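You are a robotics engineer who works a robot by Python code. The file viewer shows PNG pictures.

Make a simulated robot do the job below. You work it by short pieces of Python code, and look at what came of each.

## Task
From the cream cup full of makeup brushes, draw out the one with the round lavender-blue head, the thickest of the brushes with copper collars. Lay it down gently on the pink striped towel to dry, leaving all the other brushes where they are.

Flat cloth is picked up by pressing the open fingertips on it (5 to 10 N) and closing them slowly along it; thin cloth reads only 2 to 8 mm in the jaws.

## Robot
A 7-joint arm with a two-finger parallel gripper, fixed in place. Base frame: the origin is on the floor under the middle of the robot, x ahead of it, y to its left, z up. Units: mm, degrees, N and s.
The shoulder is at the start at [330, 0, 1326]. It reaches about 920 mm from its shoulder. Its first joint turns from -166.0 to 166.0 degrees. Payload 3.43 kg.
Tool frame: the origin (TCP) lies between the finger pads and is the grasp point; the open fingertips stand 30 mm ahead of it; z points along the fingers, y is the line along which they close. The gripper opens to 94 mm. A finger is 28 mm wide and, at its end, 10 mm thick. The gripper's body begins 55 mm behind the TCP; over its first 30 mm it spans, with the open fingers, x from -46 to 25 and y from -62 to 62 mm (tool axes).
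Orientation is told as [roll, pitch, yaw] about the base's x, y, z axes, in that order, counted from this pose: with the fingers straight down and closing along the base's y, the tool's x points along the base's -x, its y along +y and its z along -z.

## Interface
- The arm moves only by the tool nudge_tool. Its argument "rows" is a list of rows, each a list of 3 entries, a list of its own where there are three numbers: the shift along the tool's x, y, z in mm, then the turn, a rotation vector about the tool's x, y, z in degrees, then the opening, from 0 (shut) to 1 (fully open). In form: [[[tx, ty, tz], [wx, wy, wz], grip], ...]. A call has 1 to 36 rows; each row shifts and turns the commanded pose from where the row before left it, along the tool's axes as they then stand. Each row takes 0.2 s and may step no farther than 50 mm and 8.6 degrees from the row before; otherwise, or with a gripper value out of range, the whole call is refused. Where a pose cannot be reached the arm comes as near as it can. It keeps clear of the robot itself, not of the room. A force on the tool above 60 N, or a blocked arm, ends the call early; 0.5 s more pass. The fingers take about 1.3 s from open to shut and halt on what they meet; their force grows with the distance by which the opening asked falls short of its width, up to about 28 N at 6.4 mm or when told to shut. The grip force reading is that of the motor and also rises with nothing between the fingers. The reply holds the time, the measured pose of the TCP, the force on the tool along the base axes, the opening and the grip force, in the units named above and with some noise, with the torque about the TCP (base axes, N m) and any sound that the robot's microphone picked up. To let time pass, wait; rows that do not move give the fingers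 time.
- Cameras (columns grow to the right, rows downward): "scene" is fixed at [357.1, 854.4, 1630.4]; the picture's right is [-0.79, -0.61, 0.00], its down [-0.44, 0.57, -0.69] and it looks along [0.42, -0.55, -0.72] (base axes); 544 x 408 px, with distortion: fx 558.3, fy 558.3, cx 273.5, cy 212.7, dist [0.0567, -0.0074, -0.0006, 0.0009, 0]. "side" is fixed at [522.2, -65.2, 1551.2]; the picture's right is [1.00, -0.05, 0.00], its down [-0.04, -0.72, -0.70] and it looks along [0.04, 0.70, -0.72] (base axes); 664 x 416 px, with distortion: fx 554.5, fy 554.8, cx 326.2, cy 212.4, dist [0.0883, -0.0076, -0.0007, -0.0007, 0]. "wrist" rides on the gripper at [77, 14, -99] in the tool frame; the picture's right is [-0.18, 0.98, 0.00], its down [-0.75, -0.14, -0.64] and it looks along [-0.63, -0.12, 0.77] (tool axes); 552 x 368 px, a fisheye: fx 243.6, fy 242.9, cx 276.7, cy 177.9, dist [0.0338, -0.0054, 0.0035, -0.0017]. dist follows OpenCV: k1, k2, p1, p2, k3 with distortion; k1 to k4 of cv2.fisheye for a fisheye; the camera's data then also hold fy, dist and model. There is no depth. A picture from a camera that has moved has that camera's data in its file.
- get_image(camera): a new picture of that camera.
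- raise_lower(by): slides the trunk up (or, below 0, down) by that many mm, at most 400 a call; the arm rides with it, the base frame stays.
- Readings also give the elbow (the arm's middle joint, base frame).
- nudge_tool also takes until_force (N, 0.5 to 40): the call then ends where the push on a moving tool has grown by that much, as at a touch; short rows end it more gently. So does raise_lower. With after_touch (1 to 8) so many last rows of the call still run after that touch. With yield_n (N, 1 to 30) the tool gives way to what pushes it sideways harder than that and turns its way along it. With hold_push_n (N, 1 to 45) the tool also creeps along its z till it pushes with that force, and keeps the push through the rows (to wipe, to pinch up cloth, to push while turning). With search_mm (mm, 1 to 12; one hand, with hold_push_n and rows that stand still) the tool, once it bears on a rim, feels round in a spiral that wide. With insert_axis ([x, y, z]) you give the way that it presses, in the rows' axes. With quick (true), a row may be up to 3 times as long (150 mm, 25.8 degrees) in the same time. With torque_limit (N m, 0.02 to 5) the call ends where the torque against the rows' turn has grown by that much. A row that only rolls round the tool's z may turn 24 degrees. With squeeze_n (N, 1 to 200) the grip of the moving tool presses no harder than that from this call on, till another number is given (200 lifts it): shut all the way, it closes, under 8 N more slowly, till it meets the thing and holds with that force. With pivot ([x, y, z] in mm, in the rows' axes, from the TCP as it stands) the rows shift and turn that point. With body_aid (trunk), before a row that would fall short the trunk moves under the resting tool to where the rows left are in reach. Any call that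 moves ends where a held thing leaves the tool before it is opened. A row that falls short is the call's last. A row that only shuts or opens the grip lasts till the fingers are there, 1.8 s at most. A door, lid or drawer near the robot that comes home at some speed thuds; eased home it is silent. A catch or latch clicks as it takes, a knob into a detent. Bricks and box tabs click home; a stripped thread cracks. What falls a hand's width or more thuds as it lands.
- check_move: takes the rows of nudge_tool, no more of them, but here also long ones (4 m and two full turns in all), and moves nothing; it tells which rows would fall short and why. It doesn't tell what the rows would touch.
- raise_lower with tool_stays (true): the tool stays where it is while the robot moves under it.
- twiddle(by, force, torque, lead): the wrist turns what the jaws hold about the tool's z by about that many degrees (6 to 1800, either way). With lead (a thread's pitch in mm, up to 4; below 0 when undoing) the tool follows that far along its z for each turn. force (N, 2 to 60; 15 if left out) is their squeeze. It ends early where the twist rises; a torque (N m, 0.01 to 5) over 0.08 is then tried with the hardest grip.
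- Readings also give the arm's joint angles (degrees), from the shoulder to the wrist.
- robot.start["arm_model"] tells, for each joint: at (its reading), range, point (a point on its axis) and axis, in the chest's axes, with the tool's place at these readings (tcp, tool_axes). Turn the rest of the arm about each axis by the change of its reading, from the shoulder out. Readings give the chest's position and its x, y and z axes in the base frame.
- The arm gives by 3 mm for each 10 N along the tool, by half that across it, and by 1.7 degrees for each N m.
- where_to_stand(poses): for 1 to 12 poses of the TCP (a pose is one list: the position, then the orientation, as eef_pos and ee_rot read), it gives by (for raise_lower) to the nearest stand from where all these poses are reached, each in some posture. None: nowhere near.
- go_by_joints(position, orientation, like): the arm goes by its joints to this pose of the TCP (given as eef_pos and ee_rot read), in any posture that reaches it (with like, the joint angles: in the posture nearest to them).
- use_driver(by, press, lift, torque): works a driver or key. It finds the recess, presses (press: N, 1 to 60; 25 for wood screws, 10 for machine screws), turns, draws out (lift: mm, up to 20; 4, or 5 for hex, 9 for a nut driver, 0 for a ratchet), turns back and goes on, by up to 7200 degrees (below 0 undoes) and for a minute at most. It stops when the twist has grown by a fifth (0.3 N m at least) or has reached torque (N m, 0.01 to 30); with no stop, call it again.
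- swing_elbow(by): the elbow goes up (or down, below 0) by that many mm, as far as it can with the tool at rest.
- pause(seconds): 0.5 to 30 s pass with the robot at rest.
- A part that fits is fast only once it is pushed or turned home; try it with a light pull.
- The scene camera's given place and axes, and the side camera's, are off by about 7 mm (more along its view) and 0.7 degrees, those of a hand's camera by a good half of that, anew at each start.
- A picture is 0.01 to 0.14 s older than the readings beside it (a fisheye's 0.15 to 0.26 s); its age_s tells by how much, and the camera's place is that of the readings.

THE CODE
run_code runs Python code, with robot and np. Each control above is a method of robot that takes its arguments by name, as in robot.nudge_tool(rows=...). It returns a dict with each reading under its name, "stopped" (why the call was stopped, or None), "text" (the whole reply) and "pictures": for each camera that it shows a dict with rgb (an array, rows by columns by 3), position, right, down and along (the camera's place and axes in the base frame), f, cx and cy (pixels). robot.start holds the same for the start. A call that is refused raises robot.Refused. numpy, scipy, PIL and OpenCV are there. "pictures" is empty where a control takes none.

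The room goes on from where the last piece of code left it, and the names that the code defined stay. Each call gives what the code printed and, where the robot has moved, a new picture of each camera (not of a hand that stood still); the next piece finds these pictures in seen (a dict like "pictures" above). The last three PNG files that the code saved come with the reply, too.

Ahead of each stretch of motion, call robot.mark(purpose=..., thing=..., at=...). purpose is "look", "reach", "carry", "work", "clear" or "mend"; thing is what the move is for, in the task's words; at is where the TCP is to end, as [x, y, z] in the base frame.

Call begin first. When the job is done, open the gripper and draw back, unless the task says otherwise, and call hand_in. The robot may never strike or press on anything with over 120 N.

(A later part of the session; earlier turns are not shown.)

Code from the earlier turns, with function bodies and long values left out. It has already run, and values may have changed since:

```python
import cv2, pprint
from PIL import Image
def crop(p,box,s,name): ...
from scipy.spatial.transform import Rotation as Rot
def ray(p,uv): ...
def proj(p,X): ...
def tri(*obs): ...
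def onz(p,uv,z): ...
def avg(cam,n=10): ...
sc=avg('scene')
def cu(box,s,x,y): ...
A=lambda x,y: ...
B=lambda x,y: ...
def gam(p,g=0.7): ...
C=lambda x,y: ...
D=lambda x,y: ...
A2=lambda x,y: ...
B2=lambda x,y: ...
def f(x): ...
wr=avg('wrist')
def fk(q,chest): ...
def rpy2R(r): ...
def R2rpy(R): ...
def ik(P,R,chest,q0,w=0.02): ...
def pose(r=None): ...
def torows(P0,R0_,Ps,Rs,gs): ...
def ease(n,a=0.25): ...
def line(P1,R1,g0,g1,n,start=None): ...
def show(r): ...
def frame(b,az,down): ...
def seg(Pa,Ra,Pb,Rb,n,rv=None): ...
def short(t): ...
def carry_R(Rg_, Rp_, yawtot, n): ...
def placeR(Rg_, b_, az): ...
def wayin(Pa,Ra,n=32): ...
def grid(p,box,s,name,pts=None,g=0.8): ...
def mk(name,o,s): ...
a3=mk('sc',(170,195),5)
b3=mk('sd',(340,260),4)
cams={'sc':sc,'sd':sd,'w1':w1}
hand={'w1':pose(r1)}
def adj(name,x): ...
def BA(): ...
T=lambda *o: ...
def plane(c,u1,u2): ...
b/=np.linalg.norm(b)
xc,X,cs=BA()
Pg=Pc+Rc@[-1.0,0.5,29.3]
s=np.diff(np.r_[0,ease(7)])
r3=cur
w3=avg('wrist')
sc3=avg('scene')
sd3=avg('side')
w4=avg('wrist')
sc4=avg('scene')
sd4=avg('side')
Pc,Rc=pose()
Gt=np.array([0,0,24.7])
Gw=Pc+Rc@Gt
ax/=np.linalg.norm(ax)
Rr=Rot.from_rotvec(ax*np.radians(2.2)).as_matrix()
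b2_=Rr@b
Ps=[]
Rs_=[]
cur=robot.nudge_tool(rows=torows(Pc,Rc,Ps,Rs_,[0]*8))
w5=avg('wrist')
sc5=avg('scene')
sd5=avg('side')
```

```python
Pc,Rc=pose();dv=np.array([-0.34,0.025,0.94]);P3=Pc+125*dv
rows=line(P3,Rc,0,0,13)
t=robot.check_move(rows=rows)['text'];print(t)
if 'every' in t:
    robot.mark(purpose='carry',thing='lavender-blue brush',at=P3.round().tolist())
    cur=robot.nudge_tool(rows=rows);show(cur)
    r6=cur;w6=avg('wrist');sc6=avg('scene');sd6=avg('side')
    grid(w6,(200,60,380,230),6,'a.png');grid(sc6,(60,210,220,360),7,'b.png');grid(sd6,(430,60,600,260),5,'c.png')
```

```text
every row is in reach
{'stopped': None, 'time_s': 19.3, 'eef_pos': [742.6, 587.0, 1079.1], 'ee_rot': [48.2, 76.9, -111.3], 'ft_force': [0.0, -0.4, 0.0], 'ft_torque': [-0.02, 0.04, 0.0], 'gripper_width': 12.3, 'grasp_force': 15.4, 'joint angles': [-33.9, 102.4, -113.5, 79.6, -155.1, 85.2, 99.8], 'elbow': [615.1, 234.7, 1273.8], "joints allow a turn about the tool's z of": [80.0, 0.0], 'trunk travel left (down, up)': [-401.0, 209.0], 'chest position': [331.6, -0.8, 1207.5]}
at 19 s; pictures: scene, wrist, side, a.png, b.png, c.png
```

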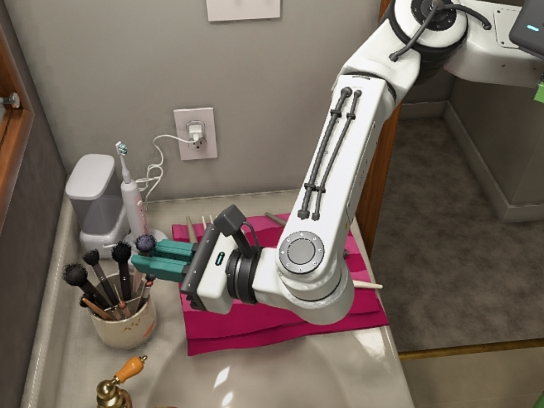

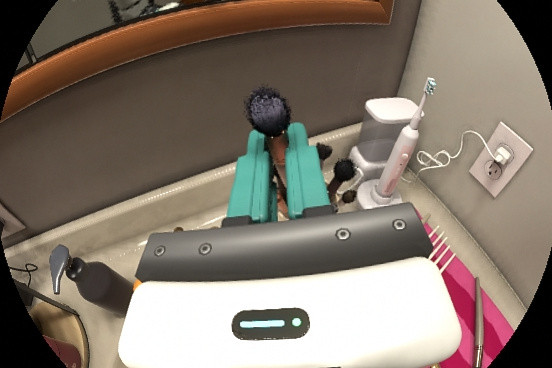

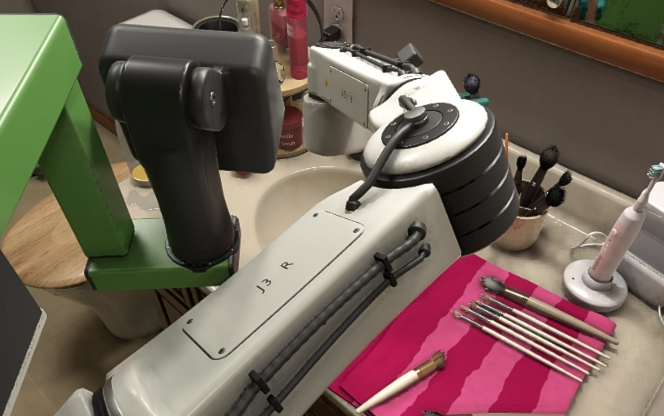

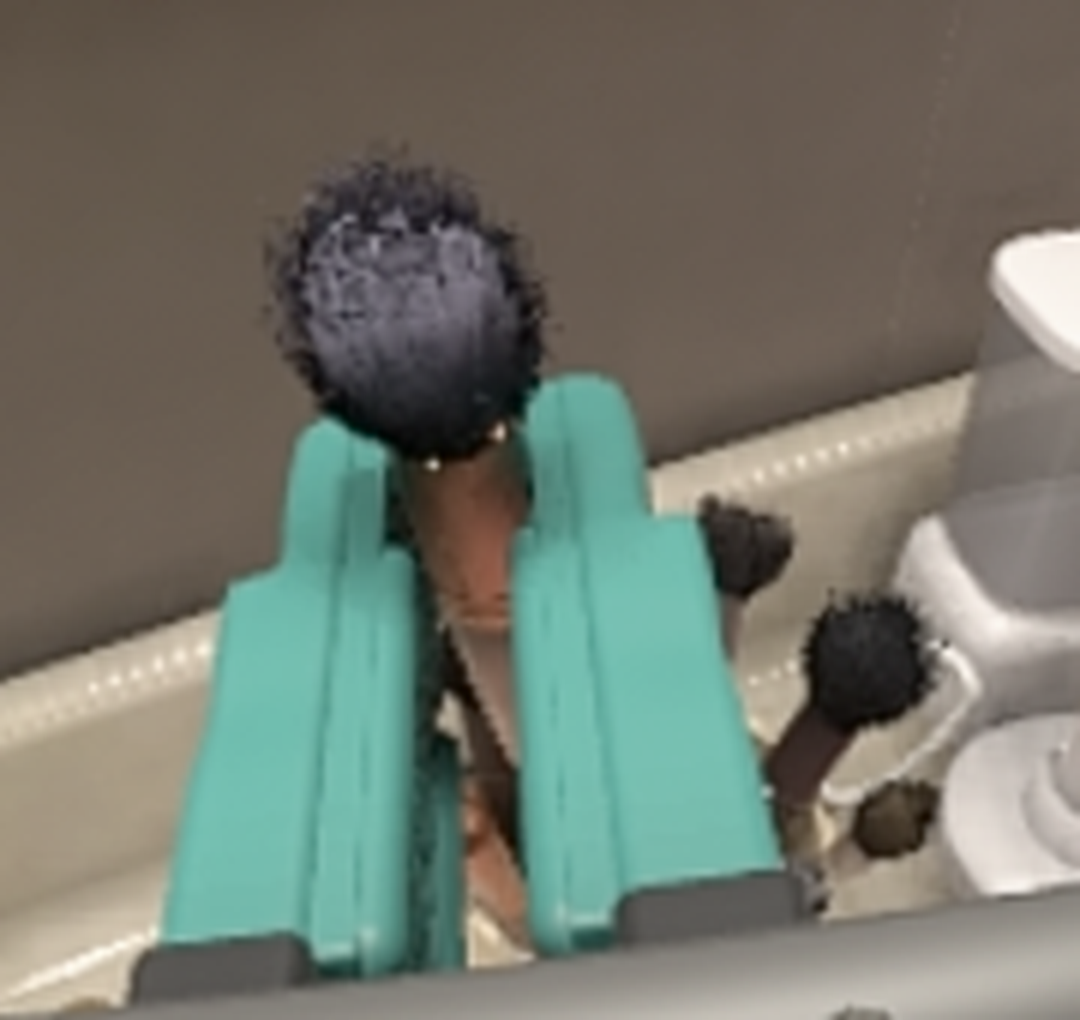

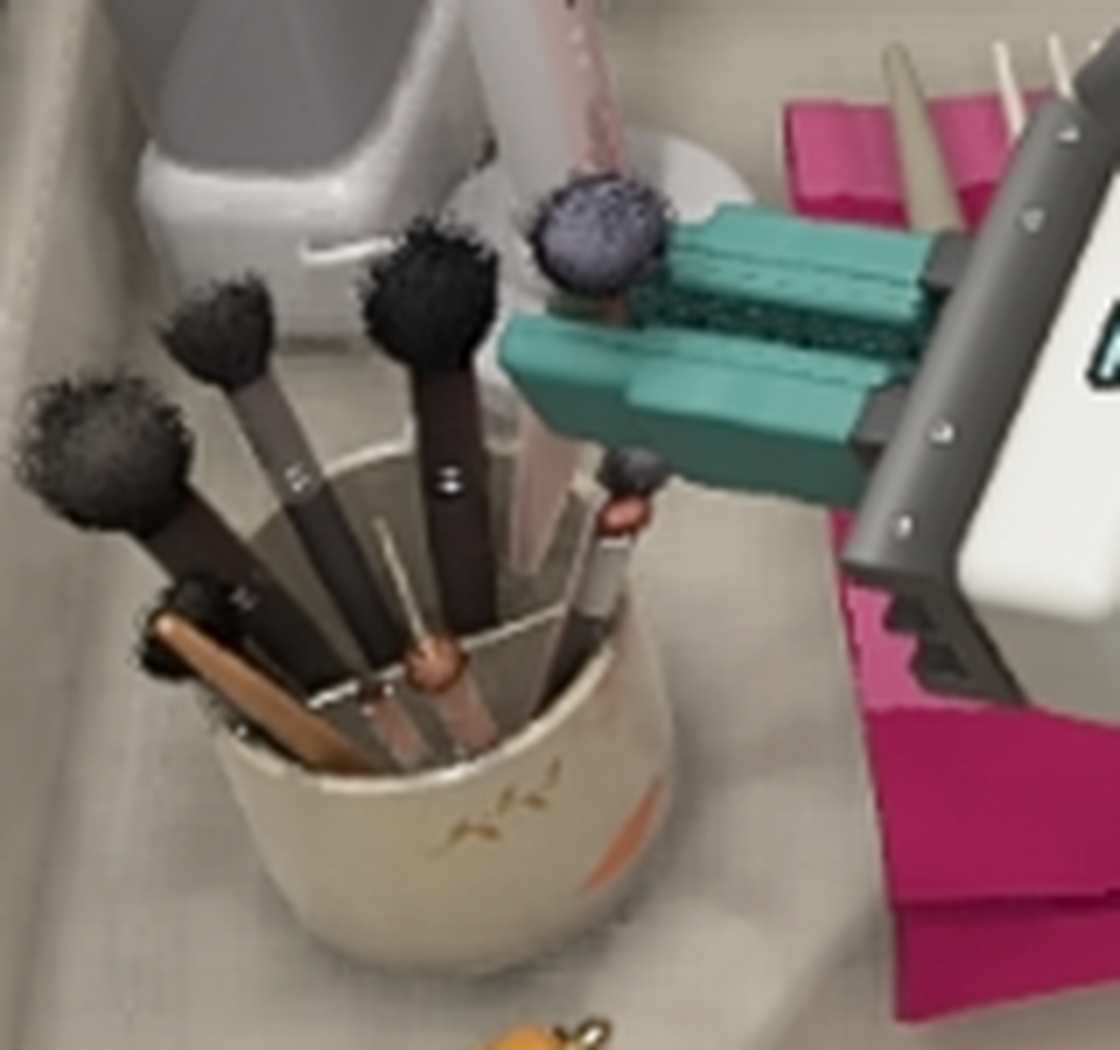

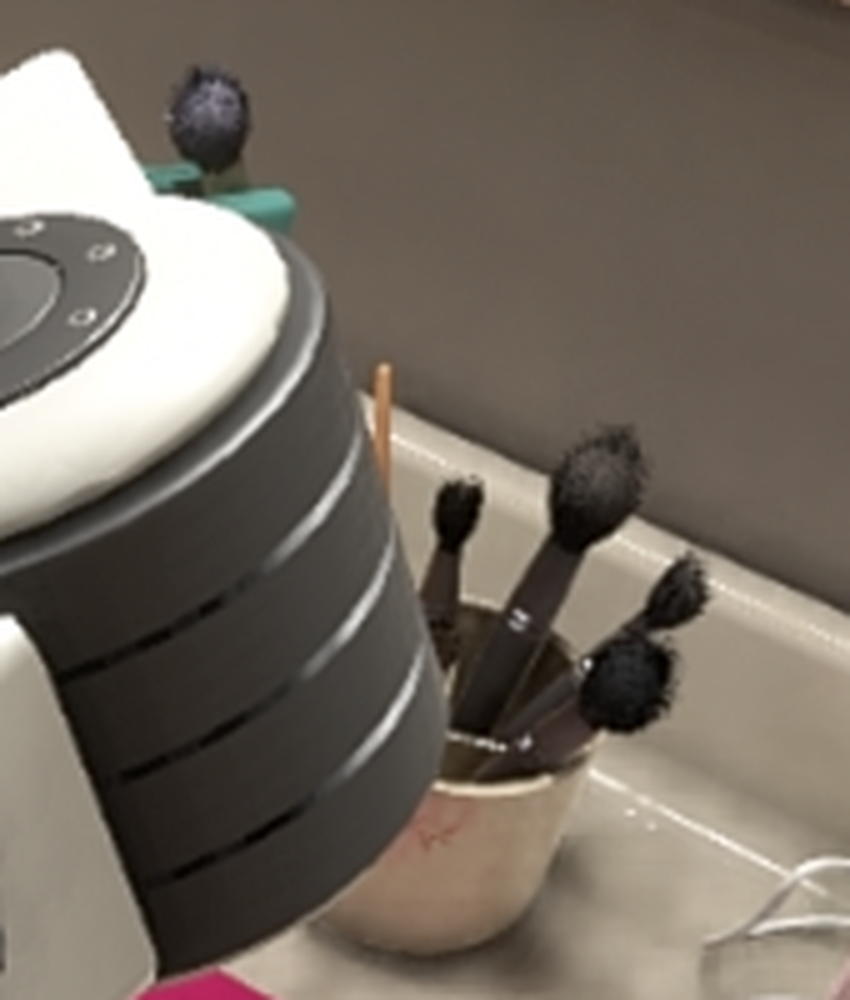

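```python
Pc,Rc=pose()
cams['w6']=w6;hand['w6']=pose(r6);cs['w6']=adj('w6',xc)
a6=mk('sc',(60,210),7);b6=mk('sd',(430,60),5);wf=mk('w6',(200,60),6)
hd=tri(*[(cs[c],uv) for c,uv in (a6(600,234),b6(210,120),wf(412,315))]);print(hd,(Rc.T@(hd[0]-Pc)).round(1))
o,d=ray(cs['sc'],a6(523,566)[1]);ot=Rc.T@(o-Pc);dt=Rc.T@d
for y in(-3,0,3):
    k=(y-ot[1])/dt[1];print(y,(ot+k*dt).round(1),(o+k*d).round())
o,d=ray(cs['w6'],wf(488,600)[1]);ot=Rc.T@(o-Pc);dt=Rc.T@d;print('col',[(ot+dt*(x-ot[0])/dt[0]).round(1) for x in(-22,-19,-16)])
print('b in tool at grasp',pose(r3)[1].T@b)
# ortho map, x right, y up
def ortho(p,z=803,x0=540,x1=1000,y0=130,y1=590,s=2):
    xs,ys=np.meshgrid(np.arange(x0,x1,1/s),np.arange(y1,y0,-1/s))
    uv=proj(p,np.c_[xs.ravel(),ys.ravel(),np.full(xs.size,z)]).reshape(*xs.shape,2).astype(np.float32)
    im=cv2.remap(p['rgb'],uv[...,0],uv[...,1],cv2.INTER_CUBIC)
    for x in range(550,x1,50): cv2.line(im,((x-x0)*s,0),((x-x0)*s,2000),(255,255,0),1);cv2.putText(im,str(x),((x-x0)*s+2,12),0,.45,(0,255,255))
    for y in range(150,y1,50): cv2.line(im,(0,(y1-y)*s),(2000,(y1-y)*s),(255,255,0),1);cv2.putText(im,str(y),(2,(y1-y)*s-2),0,.45,(0,255,255))
    return im
Image.fromarray(ortho(cs['sc'],806)).save('a.png');Image.fromarray(ortho(cs['sd'],806)).save('b.png')
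```

```text
(array([ 753.6,  596.2, 1105.5]), [1.0, 1.1, 1.4]) [28.6 -0.1  9.3]
-3 [-116.1   -3.    88.8] [815. 595. 952.]
0 [-123.3    0.    93.5] [819. 592. 945.]
3 [-130.5    3.    98.1] [824. 589. 938.]
col [array([-22. ,  -0.8,  36. ]), array([-19. ,  -0.3,  31.8]), array([-16. ,   0.2,  27.6])]
b in tool at grasp [ 0.89309991  0.00163314 -0.44985541]
at 19 s; pictures: a.png, b.png
```

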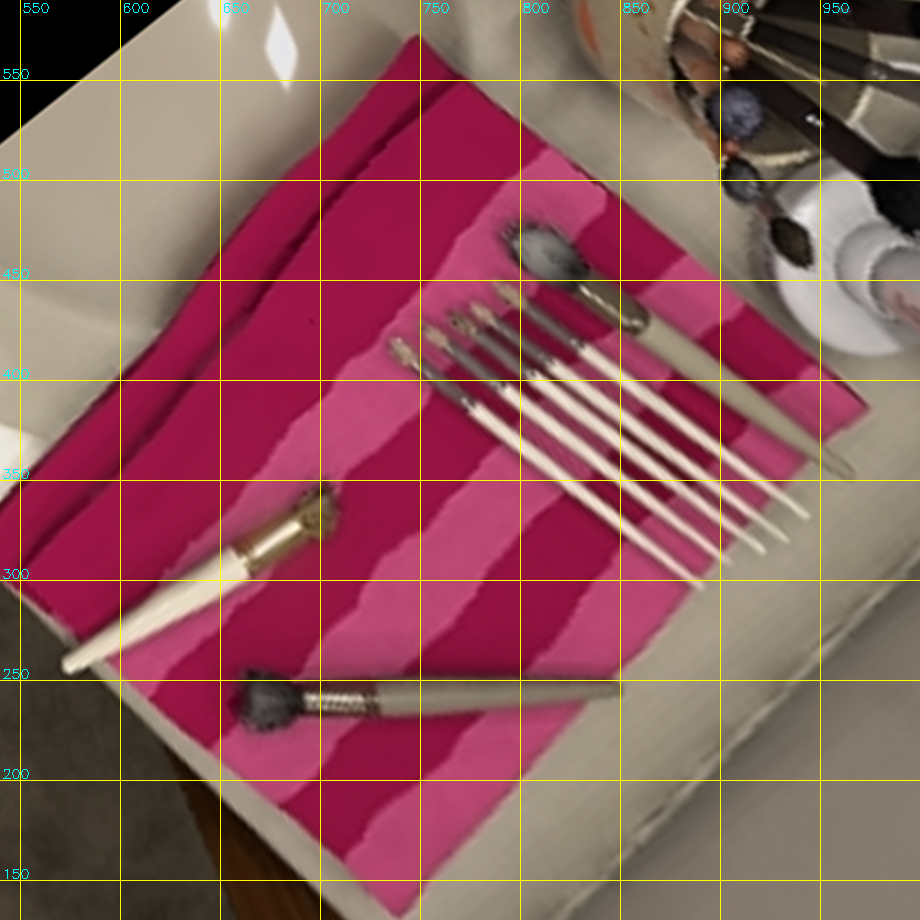

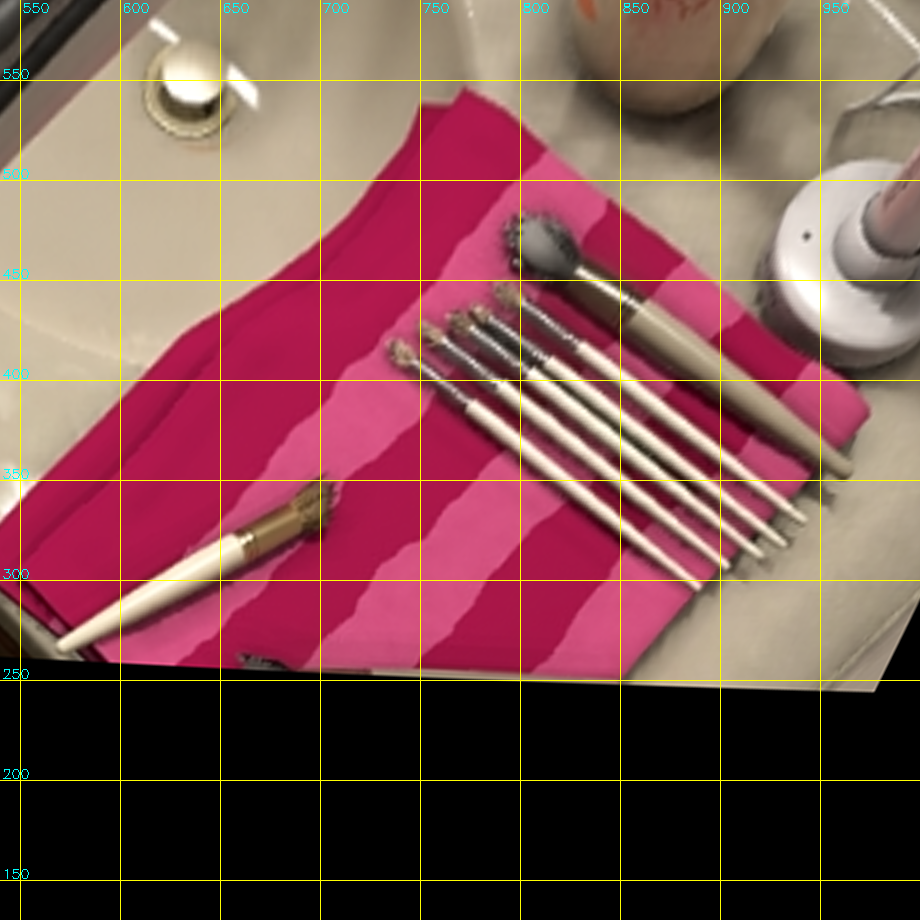

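```python
Ht=np.array([28.6,-0.1,9.3]);Tt=np.array([-114,-2,85.]);bt=(Ht-Tt)/np.linalg.norm(Ht-Tt)
Rp=placeR(Rc,Rc@bt,141.7);print(Rp.round(2),np.degrees(np.arccos(-Rp[2,2])))
nv=np.array([0.62,0.784,0]);tv=np.array([-0.784,0.62,0])
Hw=748*nv-325*tv+[0,0,815];Pp=Hw-Rp@Ht;print(Hw,Pp,Pp+Rp@Tt,[ (Pp+Rp@[x,0,30.5]).round(1) for x in(10,-10)])
P4=Pp+[0,0,42]
Fr=carry_R(Rc,Rp,141.7-21,0)
n=28;s=ease(n,0.22)
c1=Pc+[-55,-45,12];c2=P4+[-5,40,130]
Ps=[(1-k)**3*Pc+3*k*(1-k)**2*c1+3*k*k*(1-k)*c2+k**3*P4 for k in s];Rs_=[Fr(k,k) for k in s]
rows=torows(Pc,Rc,Ps,Rs_,[0]*n)
print(max(np.linalg.norm(r[1]) for r in rows),max(np.linalg.norm(r[0]) for r in rows))
print(robot.check_move(rows=rows+torows(P4,Rp,[Pp-[0,0,8],Pp+[0,0,120]],[Rp]*2,[0,0]))['text'])
q=np.array(cur['joint angles']);ch=np.array(cur['chest position'])
for i,(P,R) in enumerate(zip(Ps,Rs_)):
    q,e=ik(P,R,ch,q)
    if i%2: print(P.round(),'tip',(P+R@Tt).round(),'cam',(P+R@[90,14,-99]).round(),'wr',(P-205*R[:,2]).round(),q.round(),fk(q,ch)[2][3].round())
```

```text
[[-0.7   0.61  0.37]
 [ 0.54  0.79 -0.29]
 [-0.47  0.   -0.88]] 27.96184521977038
[718.56  384.932 815.   ] [735.17466387 372.25135009 836.62438583] [845.26884668 284.86338267 815.        ] [array([739.5, 368.9, 805. ]), array([753.5, 358.1, 814.4])]
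6.630165985855859 16.62739654906925
every row is in reach
[ 739.  584. 1080.] tip [803. 591. 953.] cam [ 665.  555. 1188.] wr [ 553.  508. 1119.] [ -32.  103. -113.   82. -154.   83.   99.] [ 621.  223. 1279.]
[ 731.  575. 1080.] tip [781. 583. 947.] cam [ 672.  544. 1197.] wr [ 560.  481. 1141.] [ -27.  106. -110.   88. -149.   76.   96.] [ 637.  195. 1295.]
[ 723.  560. 1078.] tip [754. 563. 939.] cam [ 684.  531. 1203.] wr [ 578.  447. 1168.] [ -20.  108. -107.   92. -141.   64.   88.] [ 653.  156. 1312.]
[ 718.  541. 1072.] tip [733. 533. 930.] cam [ 698.  521. 1203.] wr [ 604.  419. 1190.] [ -14.  110. -106.   93. -128.   52.   74.] [ 664.  121. 1324.]
[ 715.  521. 1062.] tip [719. 496. 922.] cam [ 711.  516. 1196.] wr [ 635.  399. 1206.] [  -9.  110. -106.   91. -110.   43.   50.] [ 674.   92. 1322.]
[ 715.  500. 1049.] tip [715. 455. 914.] cam [ 719.  514. 1182.] wr [ 665.  390. 1214.] [  -6.  105. -104.   87.  -93.   45.   23.] [ 686.   71. 1298.]
[ 716.  478. 1032.] tip [719. 413. 906.] cam [ 723.  514. 1162.] wr [ 692.  389. 1215.] [  -4.  102. -103.   83.  -83.   53.    2.] [ 692.   64. 1275.]
[ 719.  456. 1013.] tip [732. 373. 898.] cam [ 720.  513. 1134.] wr [ 710.  395. 1208.] [  -5.  100. -103.   79.  -78.   61.  -13.] [ 693.   69. 1263.]
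[723. 435. 990.] tip [752. 338. 890.] cam [ 712.  510. 1101.] wr [ 719.  405. 1193.] [  -7.   99. -106.   76.  -76.   69.  -25.] [ 692.   82. 1257.]
[727. 415. 965.] tip [776. 310. 883.] cam [ 698.  504. 1062.] wr [ 718.  416. 1170.] [ -10.   99. -110.   73.  -78.   74.  -34.] [ 688.   98. 1253.]
[730. 398. 937.] tip [802. 292. 875.] cam [ 680.  493. 1018.] wr [ 705.  426. 1139.] [ -13.   99. -114.   72.  -82.   77.  -41.] [ 683.  116. 1249.]
[733. 383. 909.] tip [826. 284. 866.] cam [662. 478. 973.] wr [ 685.  431. 1102.] [ -16.   98. -119.   73.  -88.   78.  -45.] [ 677.  133. 1244.]
[735. 375. 887.] tip [840. 284. 860.] cam [649. 465. 937.] wr [ 667.  432. 1072.] [ -19.   98. -123.   75.  -93.   78.  -46.] [ 672.  147. 1239.]
[735. 372. 879.] tip [845. 285. 857.] cam [644. 460. 924.] wr [ 659.  431. 1060.] [ -20.   98. -124.   75.  -95.   78.  -46.] [ 670.  153. 1237.]
at 19 s; pictures: scene, wrist, side
```

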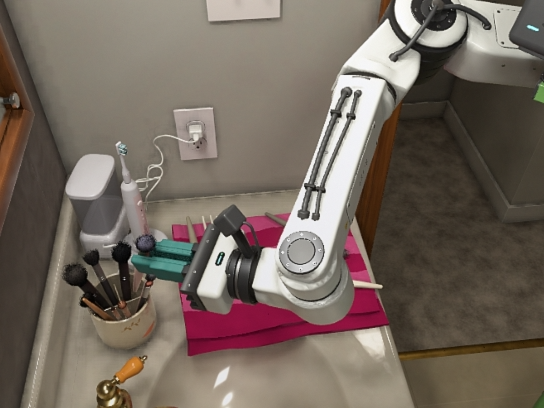

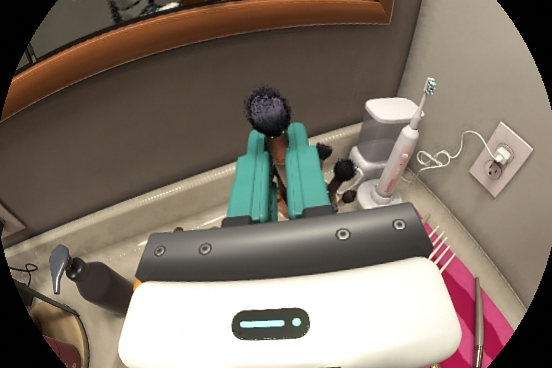

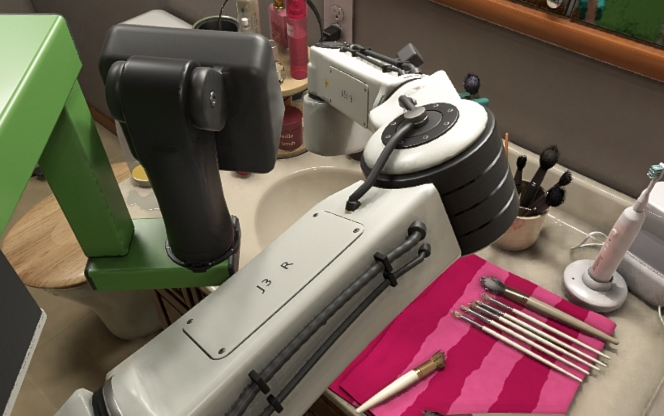

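```python
for u in((345,186),(145,201),(250,194)): print(onz(cs['sc'],u,800).round())
print('outlet TR',tri((cs['sc'],(212.5,107.5)),(cs['w1'],(524.5,55))),'BR',tri((cs['sc'],(217,157.5)),(cs['w1'],(497.5,117))),'TL',tri((cs['sc'],(173.5,109.5)),(cs['w1'],(485.5,35.5))))
grid(sc,(320,0,480,300),3,'a.png');grid(sc6,(320,0,544,300),3,'b.png')
grid(wr,(0,0,280,368),3,'c.png',g=0.6)
```

```text
[770.  73. 800.]
[1069.  371.  800.]
[913. 219. 800.]
outlet TR (array([ 964.5,  256.3, 1018. ]), [0.0, 0.0]) BR (array([960.5, 259.2, 902.5]), [0.5, 0.5]) TL (array([1017.3,  303.3, 1015.7]), [0.1, 0.1])
at 19 s; pictures: a.png, b.png, c.png
```

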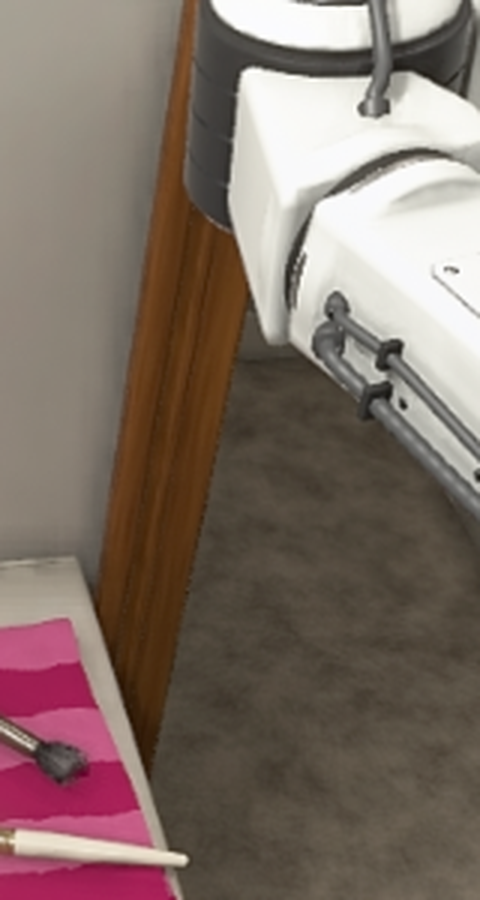

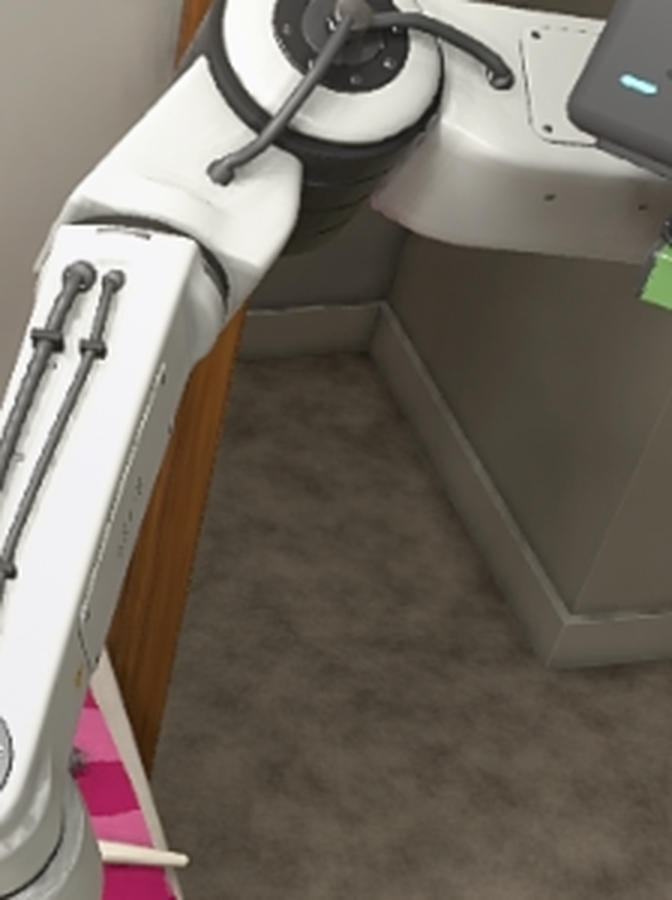

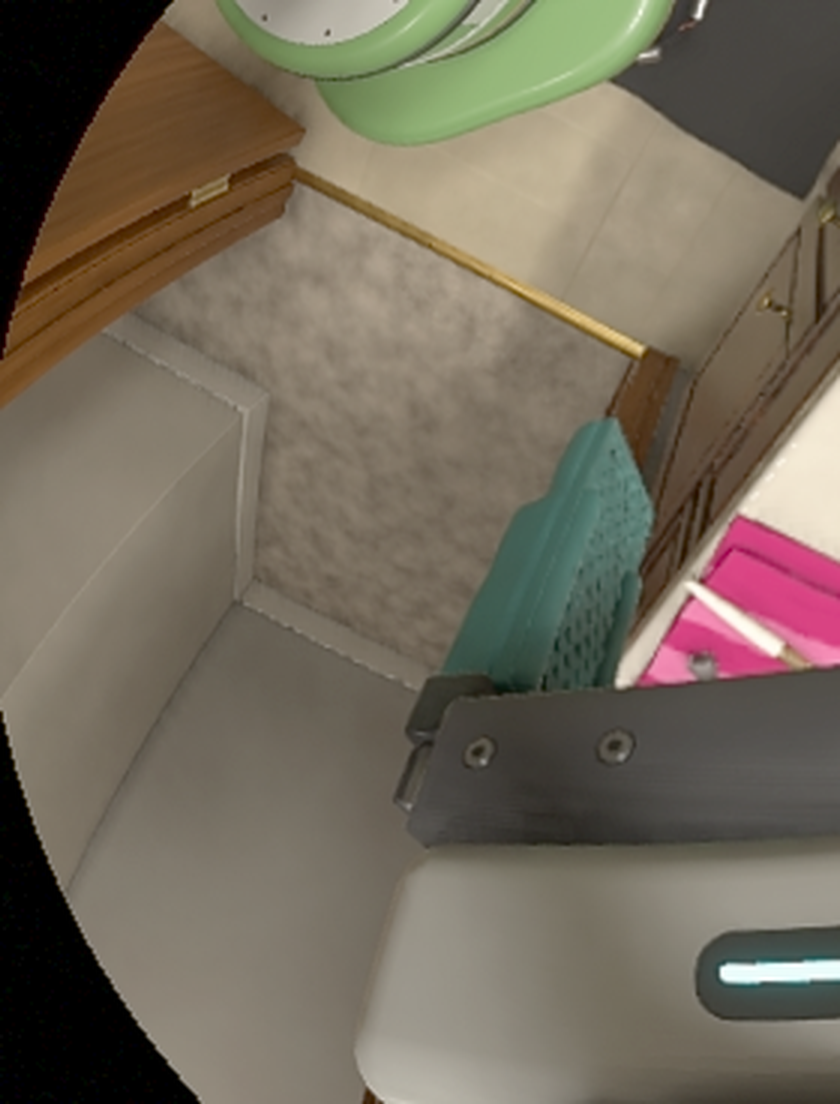

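```python
n=30;s=ease(n,0.22)
c1=Pc+[-100,-10,-5];c2=P4+[-75,105,90]
Ps=[(1-k)**3*Pc+3*k*(1-k)**2*c1+3*k*k*(1-k)*c2+k**3*P4 for k in s]
Rs_=[Fr(k**1.25,1-(1-k)**1.15 if k<1 else 1) for k in np.clip(s,0,1)]
rows=torows(Pc,Rc,Ps,Rs_,[0]*n)
print(max(np.linalg.norm(r[1]) for r in rows),max(np.linalg.norm(r[0]) for r in rows))
print(robot.check_move(rows=rows+torows(P4,Rp,[Pp-[0,0,8],Pp+[0,0,120]],[Rp]*2,[0,0]))['text'])
q=np.array(cur['joint angles']);ch=np.array(cur['chest position']);vh=np.array([1,-1,0])/2**.5
def worst(W):
    d=np.linalg.norm(W-ch);u=(W-ch)/d;a=(d*d+372**2-330**2)/2/d;r=np.sqrt(372**2-a*a);return (ch+a*u)@vh+r*np.sqrt(1-(u@vh)**2)
for i,(P,R) in enumerate(zip(Ps,Rs_)):
    q,e=ik(P,R,ch,q);W=P-205*R[:,2]
    if i%2: print(P.round(),'tip',(P+R@Tt).round(),'wr',W.round(),q.round(),round(fk(q,ch)[2][3]@vh),round(worst(W)))
```

```text
6.610386448612517 17.495517397322093
every row is in reach
[ 737.  586. 1079.] tip [801. 592. 952.] wr [ 549.  516. 1118.] [ -34.  103. -112.   80. -153.   84.   99.] 274 310
[ 723.  584. 1077.] tip [773. 587. 944.] wr [ 544.  506. 1138.] [ -31.  104. -110.   83. -148.   81.   96.] 288 320
[ 707.  577. 1071.] tip [738. 575. 932.] wr [ 546.  488. 1162.] [ -27.  105. -106.   86. -140.   75.   90.] 312 339
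[ 693.  568. 1062.] tip [704. 556. 921.] wr [ 559.  470. 1183.] [ -23.  105. -103.   88. -130.   68.   79.] 338 359
[ 683.  556. 1050.] tip [679. 529. 911.] wr [ 579.  457. 1197.] [ -19.  104. -101.   87. -119.   62.   65.] 362 378
[ 676.  541. 1036.] tip [664. 496. 902.] wr [ 603.  449. 1204.] [ -16.  101. -100.   85. -107.   60.   47.] 381 391
[ 673.  524. 1020.] tip [659. 459. 894.] wr [ 628.  447. 1204.] [-14.  98. -99.  82. -97.  62.  29.] 392 397
[ 674.  506. 1001.] tip [665. 421. 888.] wr [ 650.  451. 1197.] [-14.  96. -99.  78. -90.  67.  12.] 393 396
[678. 485. 982.] tip [681. 384. 882.] wr [ 667.  457. 1185.] [ -15.   94. -100.   73.  -86.   74.   -2.] 388 391
[685. 464. 961.] tip [707. 351. 877.] wr [ 676.  464. 1166.] [ -16.   94. -103.   70.  -84.   79.  -15.] 380 384
[694. 441. 940.] tip [739. 323. 873.] wr [ 678.  467. 1142.] [ -18.   93. -106.   68.  -86.   83.  -26.] 373 379
[707. 417. 918.] tip [776. 303. 868.] wr [ 674.  464. 1115.] [ -19.   94. -110.   69.  -89.   85.  -35.] 369 380
[720. 394. 898.] tip [812. 291. 864.] wr [ 666.  452. 1087.] [ -19.   94. -114.   71.  -94.   85.  -42.] 370 387
[731. 378. 884.] tip [837. 286. 859.] wr [ 660.  438. 1067.] [ -18.   94. -117.   74.  -98.   83.  -46.] 374 398
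[735. 372. 879.] tip [845. 285. 857.] wr [ 659.  431. 1060.] [ -17.   94. -118.   75. -100.   82.  -47.] 377 403
at 19 s; pictures: scene, wrist, side
```

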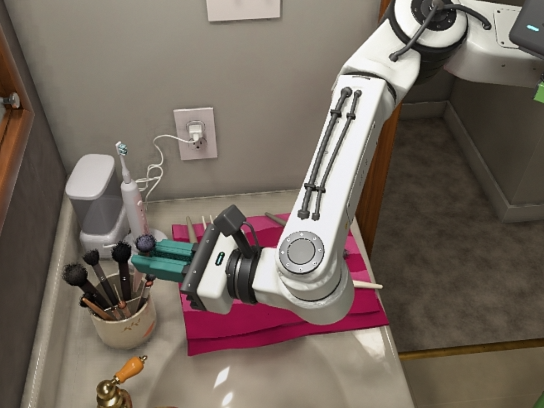

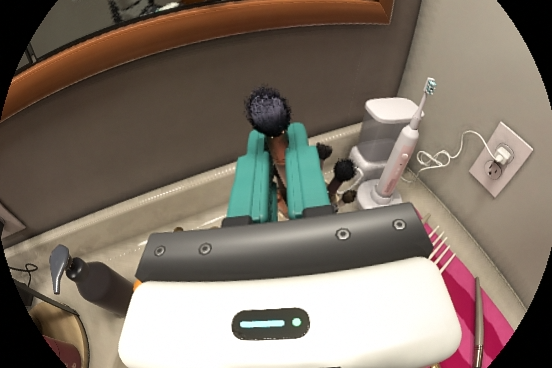

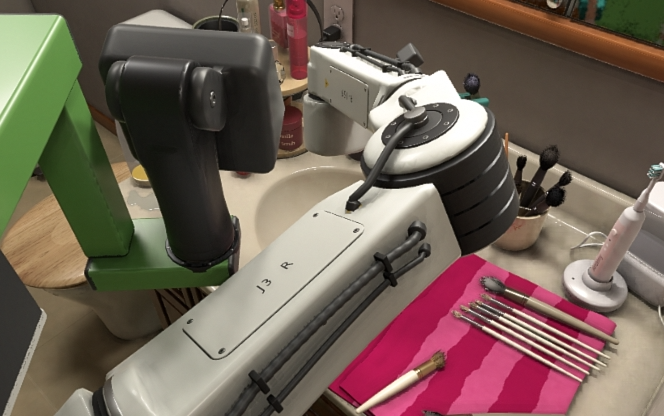

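```python
c1=Pc+[-115,0,-5];c2=P4+[-90,125,90]
Ps=[(1-k)**3*Pc+3*k*(1-k)**2*c1+3*k*k*(1-k)*c2+k**3*P4 for k in s]
rows=torows(Pc,Rc,Ps,Rs_,[0]*n)
print([round(worst(P-205*R[:,2])) for P,R in zip(Ps,Rs_)][::3],[(P+R@Tt).round().tolist() for P,R in zip(Ps,Rs_)][::3])
t=robot.check_move(rows=rows+torows(P4,Rp,[Pp-[0,0,8],Pp+[0,0,120]],[Rp]*2,[0,0]))['text'];print(t)
if 'every' in t:
    robot.mark(purpose='carry',thing='lavender-blue brush',at=Pp.round().tolist())
    cur=robot.nudge_tool(rows=rows);show(cur)
    r7=cur;w7=avg('wrist');sc7=avg('scene');sd7=avg('side')
    grid(w7,(140,40,420,260),4,'a.png');grid(sc7,(170,190,400,370),5,'b.png');grid(sd7,(380,240,640,416),4,'c.png')
```

```text
[308, 317, 342, 368, 383, 385, 376, 370, 377, 397] [[809.0, 593.0, 954.0], [771.0, 589.0, 944.0], [713.0, 572.0, 926.0], [670.0, 537.0, 911.0], [649.0, 488.0, 898.0], [653.0, 432.0, 888.0], [683.0, 378.0, 880.0], [732.0, 333.0, 873.0], [791.0, 301.0, 866.0], [836.0, 287.0, 859.0]]
every row is in reach
{'stopped': None, 'time_s': 25.7, 'eef_pos': [735.4, 370.2, 877.7], 'ee_rot': [-0.5, -28.2, -37.1], 'ft_force': [-0.6, 1.1, 0.1], 'ft_torque': [-0.01, 0.01, 0.01], 'gripper_width': 12.3, 'grasp_force': 15.7, 'joint angles': [-17.5, 95.5, -119.4, 75.7, -98.7, 81.7, -47.4], 'elbow': [673.6, 143.1, 1222.4], "joints allow a turn about the tool's z of": [220.0, -120.0], 'trunk travel left (down, up)': [-401.0, 209.0], 'chest position': [330.5, 0.5, 1204.4]}
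at 26 s; pictures: scene, wrist, side, a.png, b.png, c.png
```

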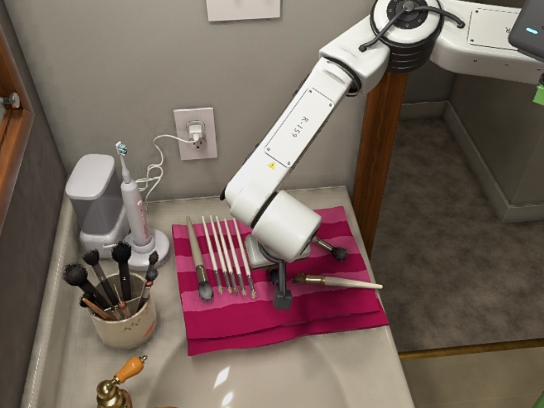

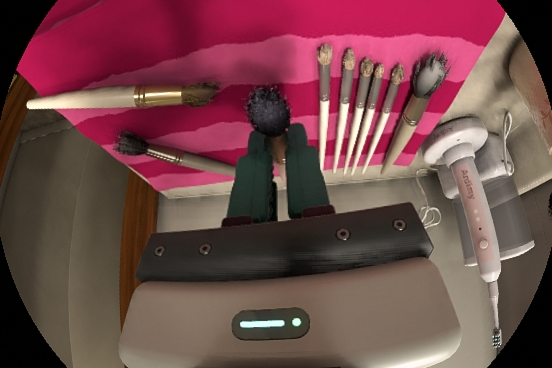

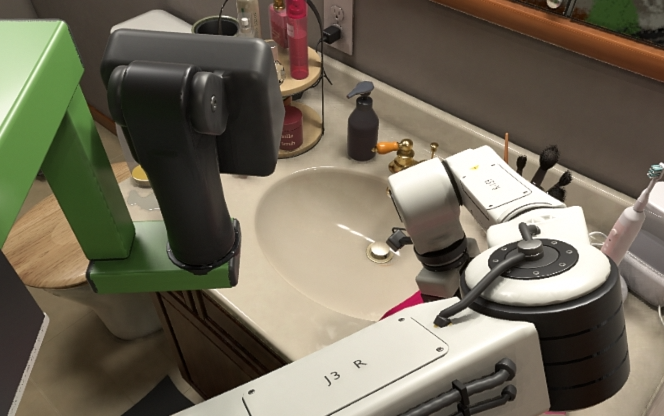

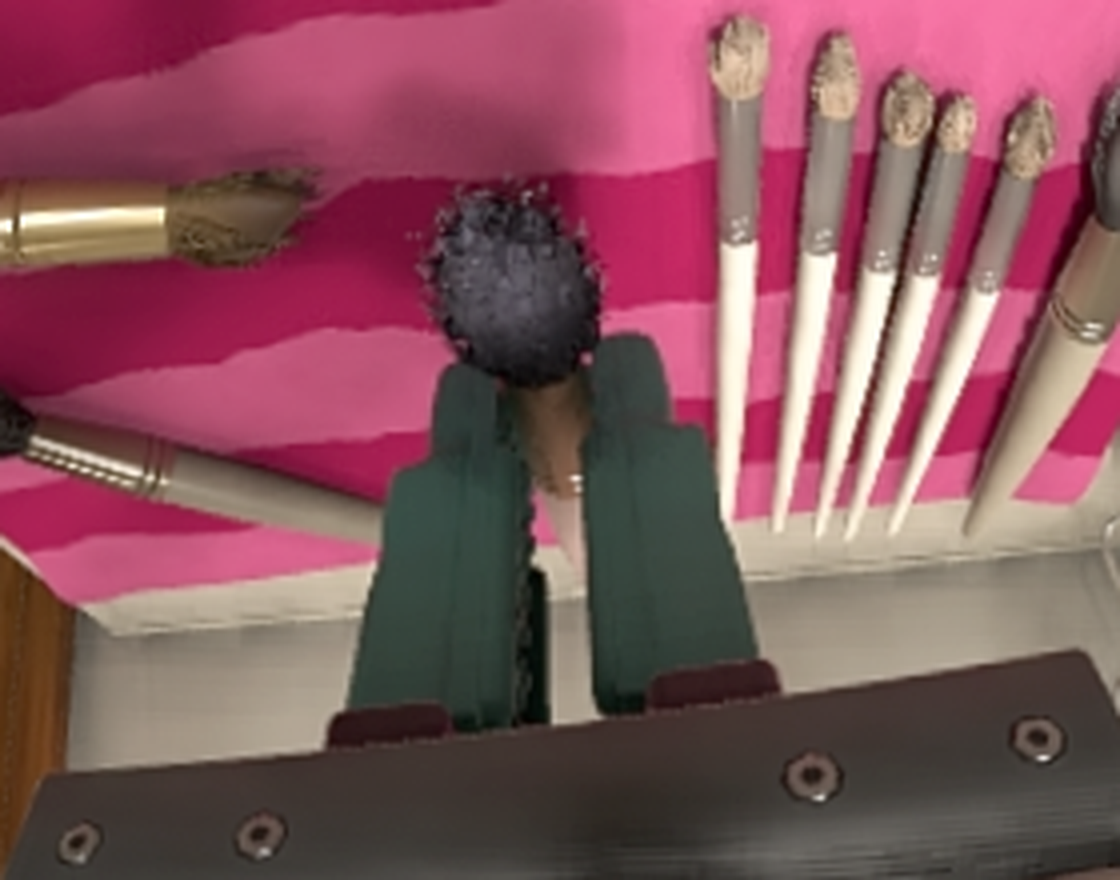

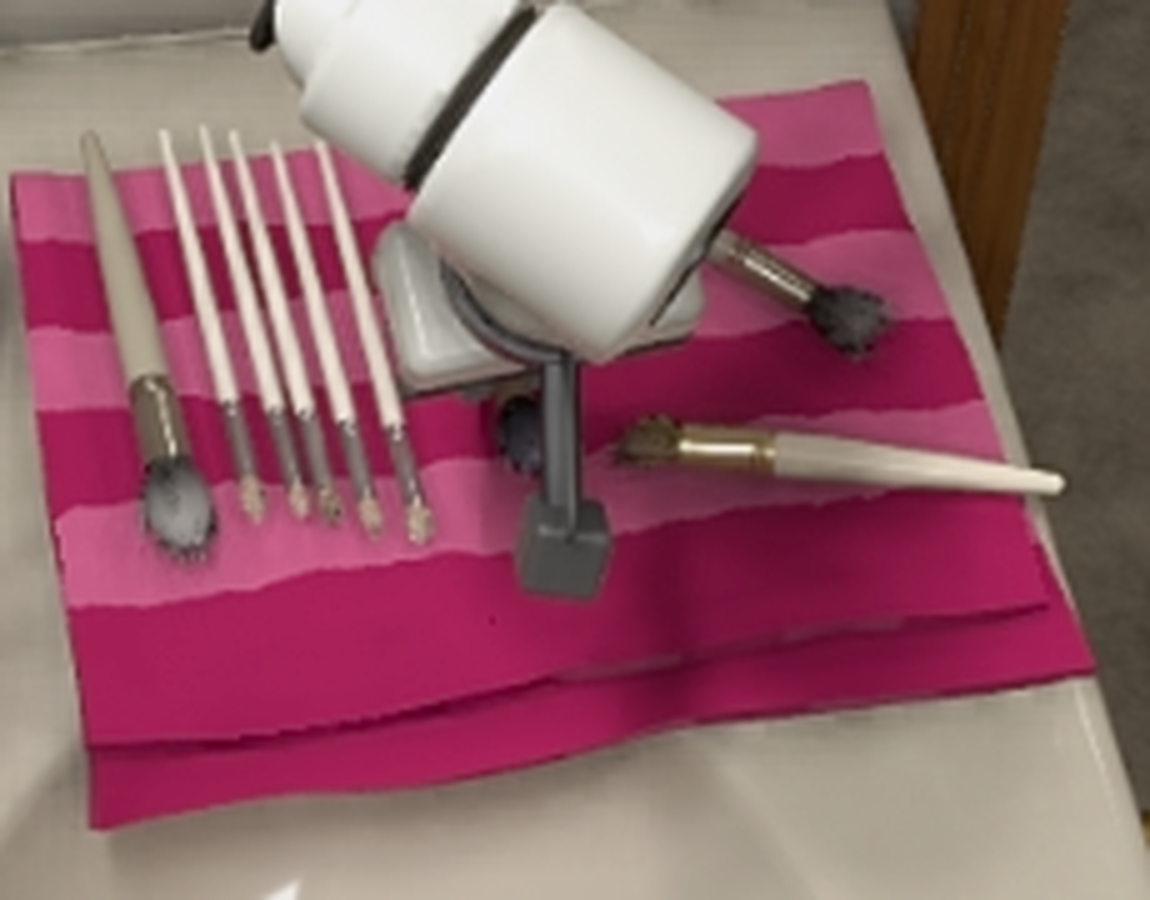

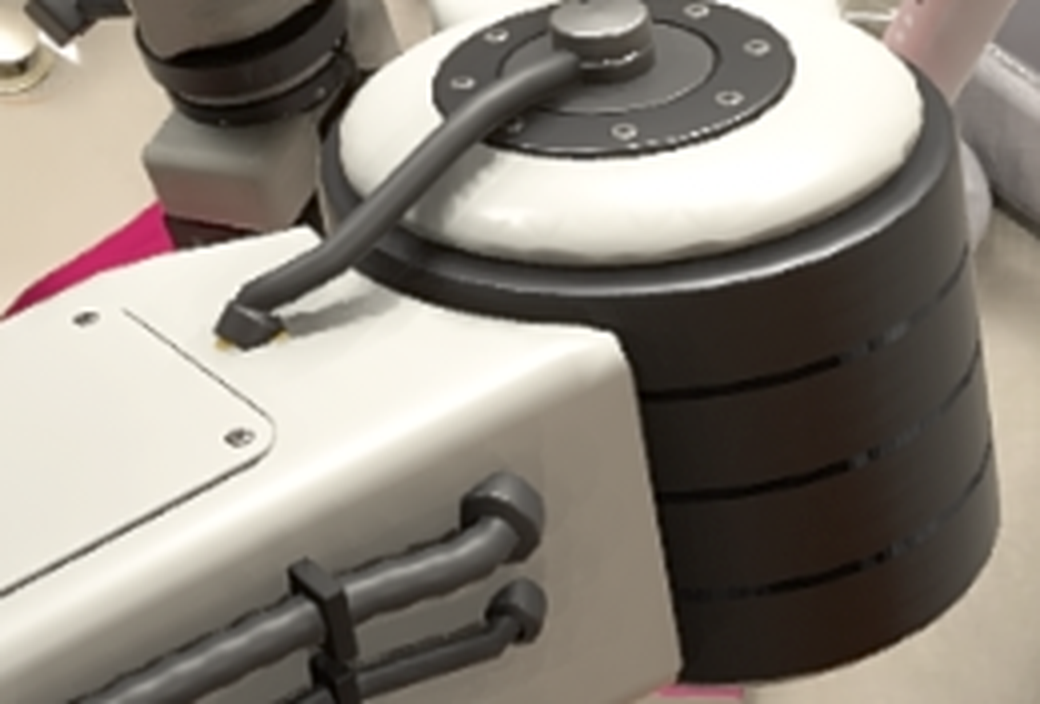

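```python
cams['w7']=w7;hand['w7']=pose(r7);cs['w7']=adj('w7',xc);wg=mk('w7',(140,40),4);a7=mk('sc',(170,190),5)
T=lambda *o:tri(*[(cs[c],uv) for c,uv in o])
for nme,o in (('t5col',(wg(738,243),a3(393,402),b3(570,270))),('t5head',(wg(740,58),a3(419,497),b3(466,217))),('white ferrule end',(wg(166,222),a3(681,419),b3(372,412))),('stripe@t5',(wg(715,157),a3(424,441)))):
    P,e=T(*o);print(nme,P,e,round(P@nv,1),round(P@tv,1))
for u in((318,185),(295,235)):
    P=onz(cs['w7'],wg(*u)[1],808);print('white bristle',P.round(),round(P@nv,1),round(P@tv,1))
Pc,Rc=pose()
for nme,v in(('head',Ht),('tip',Tt),('ftip',[10,0,30.5])):
    P=Pc+Rc@v;print(nme,P.round(1),round(P@nv,1),round(P@tv,1))
print(((proj(cs['w7'],[Pc+Rc@(Ht+(Tt-Ht)*k) for k in(0,.33,.6,1)])-[140,40]+.5)*4).round())
```

```text
t5col [774.2 386.1 812.5] [4.9, 4.3, 2.7] 782.7 -367.6
t5head [741.1 412.2 810. ] [4.3, 3.2, 2.5] 782.6 -325.5
white ferrule end [687.5 329.3 814.1] [4.1, 3.1, 2.1] 684.4 -334.8
stripe@t5 [749.  400.2 821.7] [1.9, 1.9] 778.1 -339.1
white bristle [712. 342. 808.] 709.7 -346.2
white bristle [716. 328. 808.] 701.1 -357.8
head [718.7 382.6 856. ] 745.6 -326.2
tip [845.9 283.2 856.7] 746.5 -487.6
ftip [739.7 366.6 846.1] 746.0 -352.6
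[[516. 299.]
 [570. 479.]
 [596. 567.]
 [619. 648.]]
at 26 s; pictures: none, as the robot has not moved
```

```python
for z in(804,812): print(z,[round(onz(cs['w7'],wg(*u)[1],z)@nv,1) for u in((738,243),(318,185))])
dz=[2.5,4.5,5,5,5,4,2.5,1.6]+[1.2]*17
cum=np.cumsum(dz);Ps=[Pc+[0,0,-c]+1.5*nv*min(1,c/25) for c in cum]
robot.mark(purpose='carry',thing='lavender-blue brush',at=(Pc-[0,0,41]).round().tolist())
cur=robot.nudge_tool(rows=torows(Pc,Rc,Ps,[Rc]*len(Ps),[0]*len(Ps)),until_force=1.8);show(cur)
r8=cur;w8=avg('wrist');sc8=avg('scene')
grid(w8,(140,20,420,240),4,'a.png');grid(sc8,(170,190,400,370),5,'b.png')
P,R=pose();print([(P+R@v).round(1) for v in(Ht,Tt,np.array([10,0,30.5]))])
```

```text
804 [np.float64(785.0), np.float64(708.1)]
812 [np.float64(783.3), np.float64(711.3)]
{'stopped': "stopped in row 18: the force on the tool changed by as much as was asked; the commanded pose now lies on the row's line, as far along as the tool got", 'time_s': 29.7, 'eef_pos': [735.3, 371.7, 841.3], 'ee_rot': [-0.5, -28.2, -37.1], 'ft_force': [0.1, 0.4, 0.8], 'ft_torque': [0.0, 0.01, 0.0], 'gripper_width': 12.3, 'grasp_force': 16.1, 'joint angles': [-18.9, 91.6, -121.1, 72.4, -100.8, 79.4, -47.1], 'elbow': [668.8, 150.6, 1195.9], "joints allow a turn about the tool's z of": [240.0, -120.0], 'trunk travel left (down, up)': [-400.0, 210.0], 'chest position': [330.5, 0.3, 1204.4], 'stopped in row 18': "the force on the tool changed by as much as was asked; the commanded pose now lies on the row's line, as far along as the tool got"}
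[array([718.6, 384.1, 819.6]), array([845.8, 284.7, 820.3]), array([739.6, 368.1, 809.7])]
at 30 s; pictures: scene, wrist, side, a.png, b.png
```

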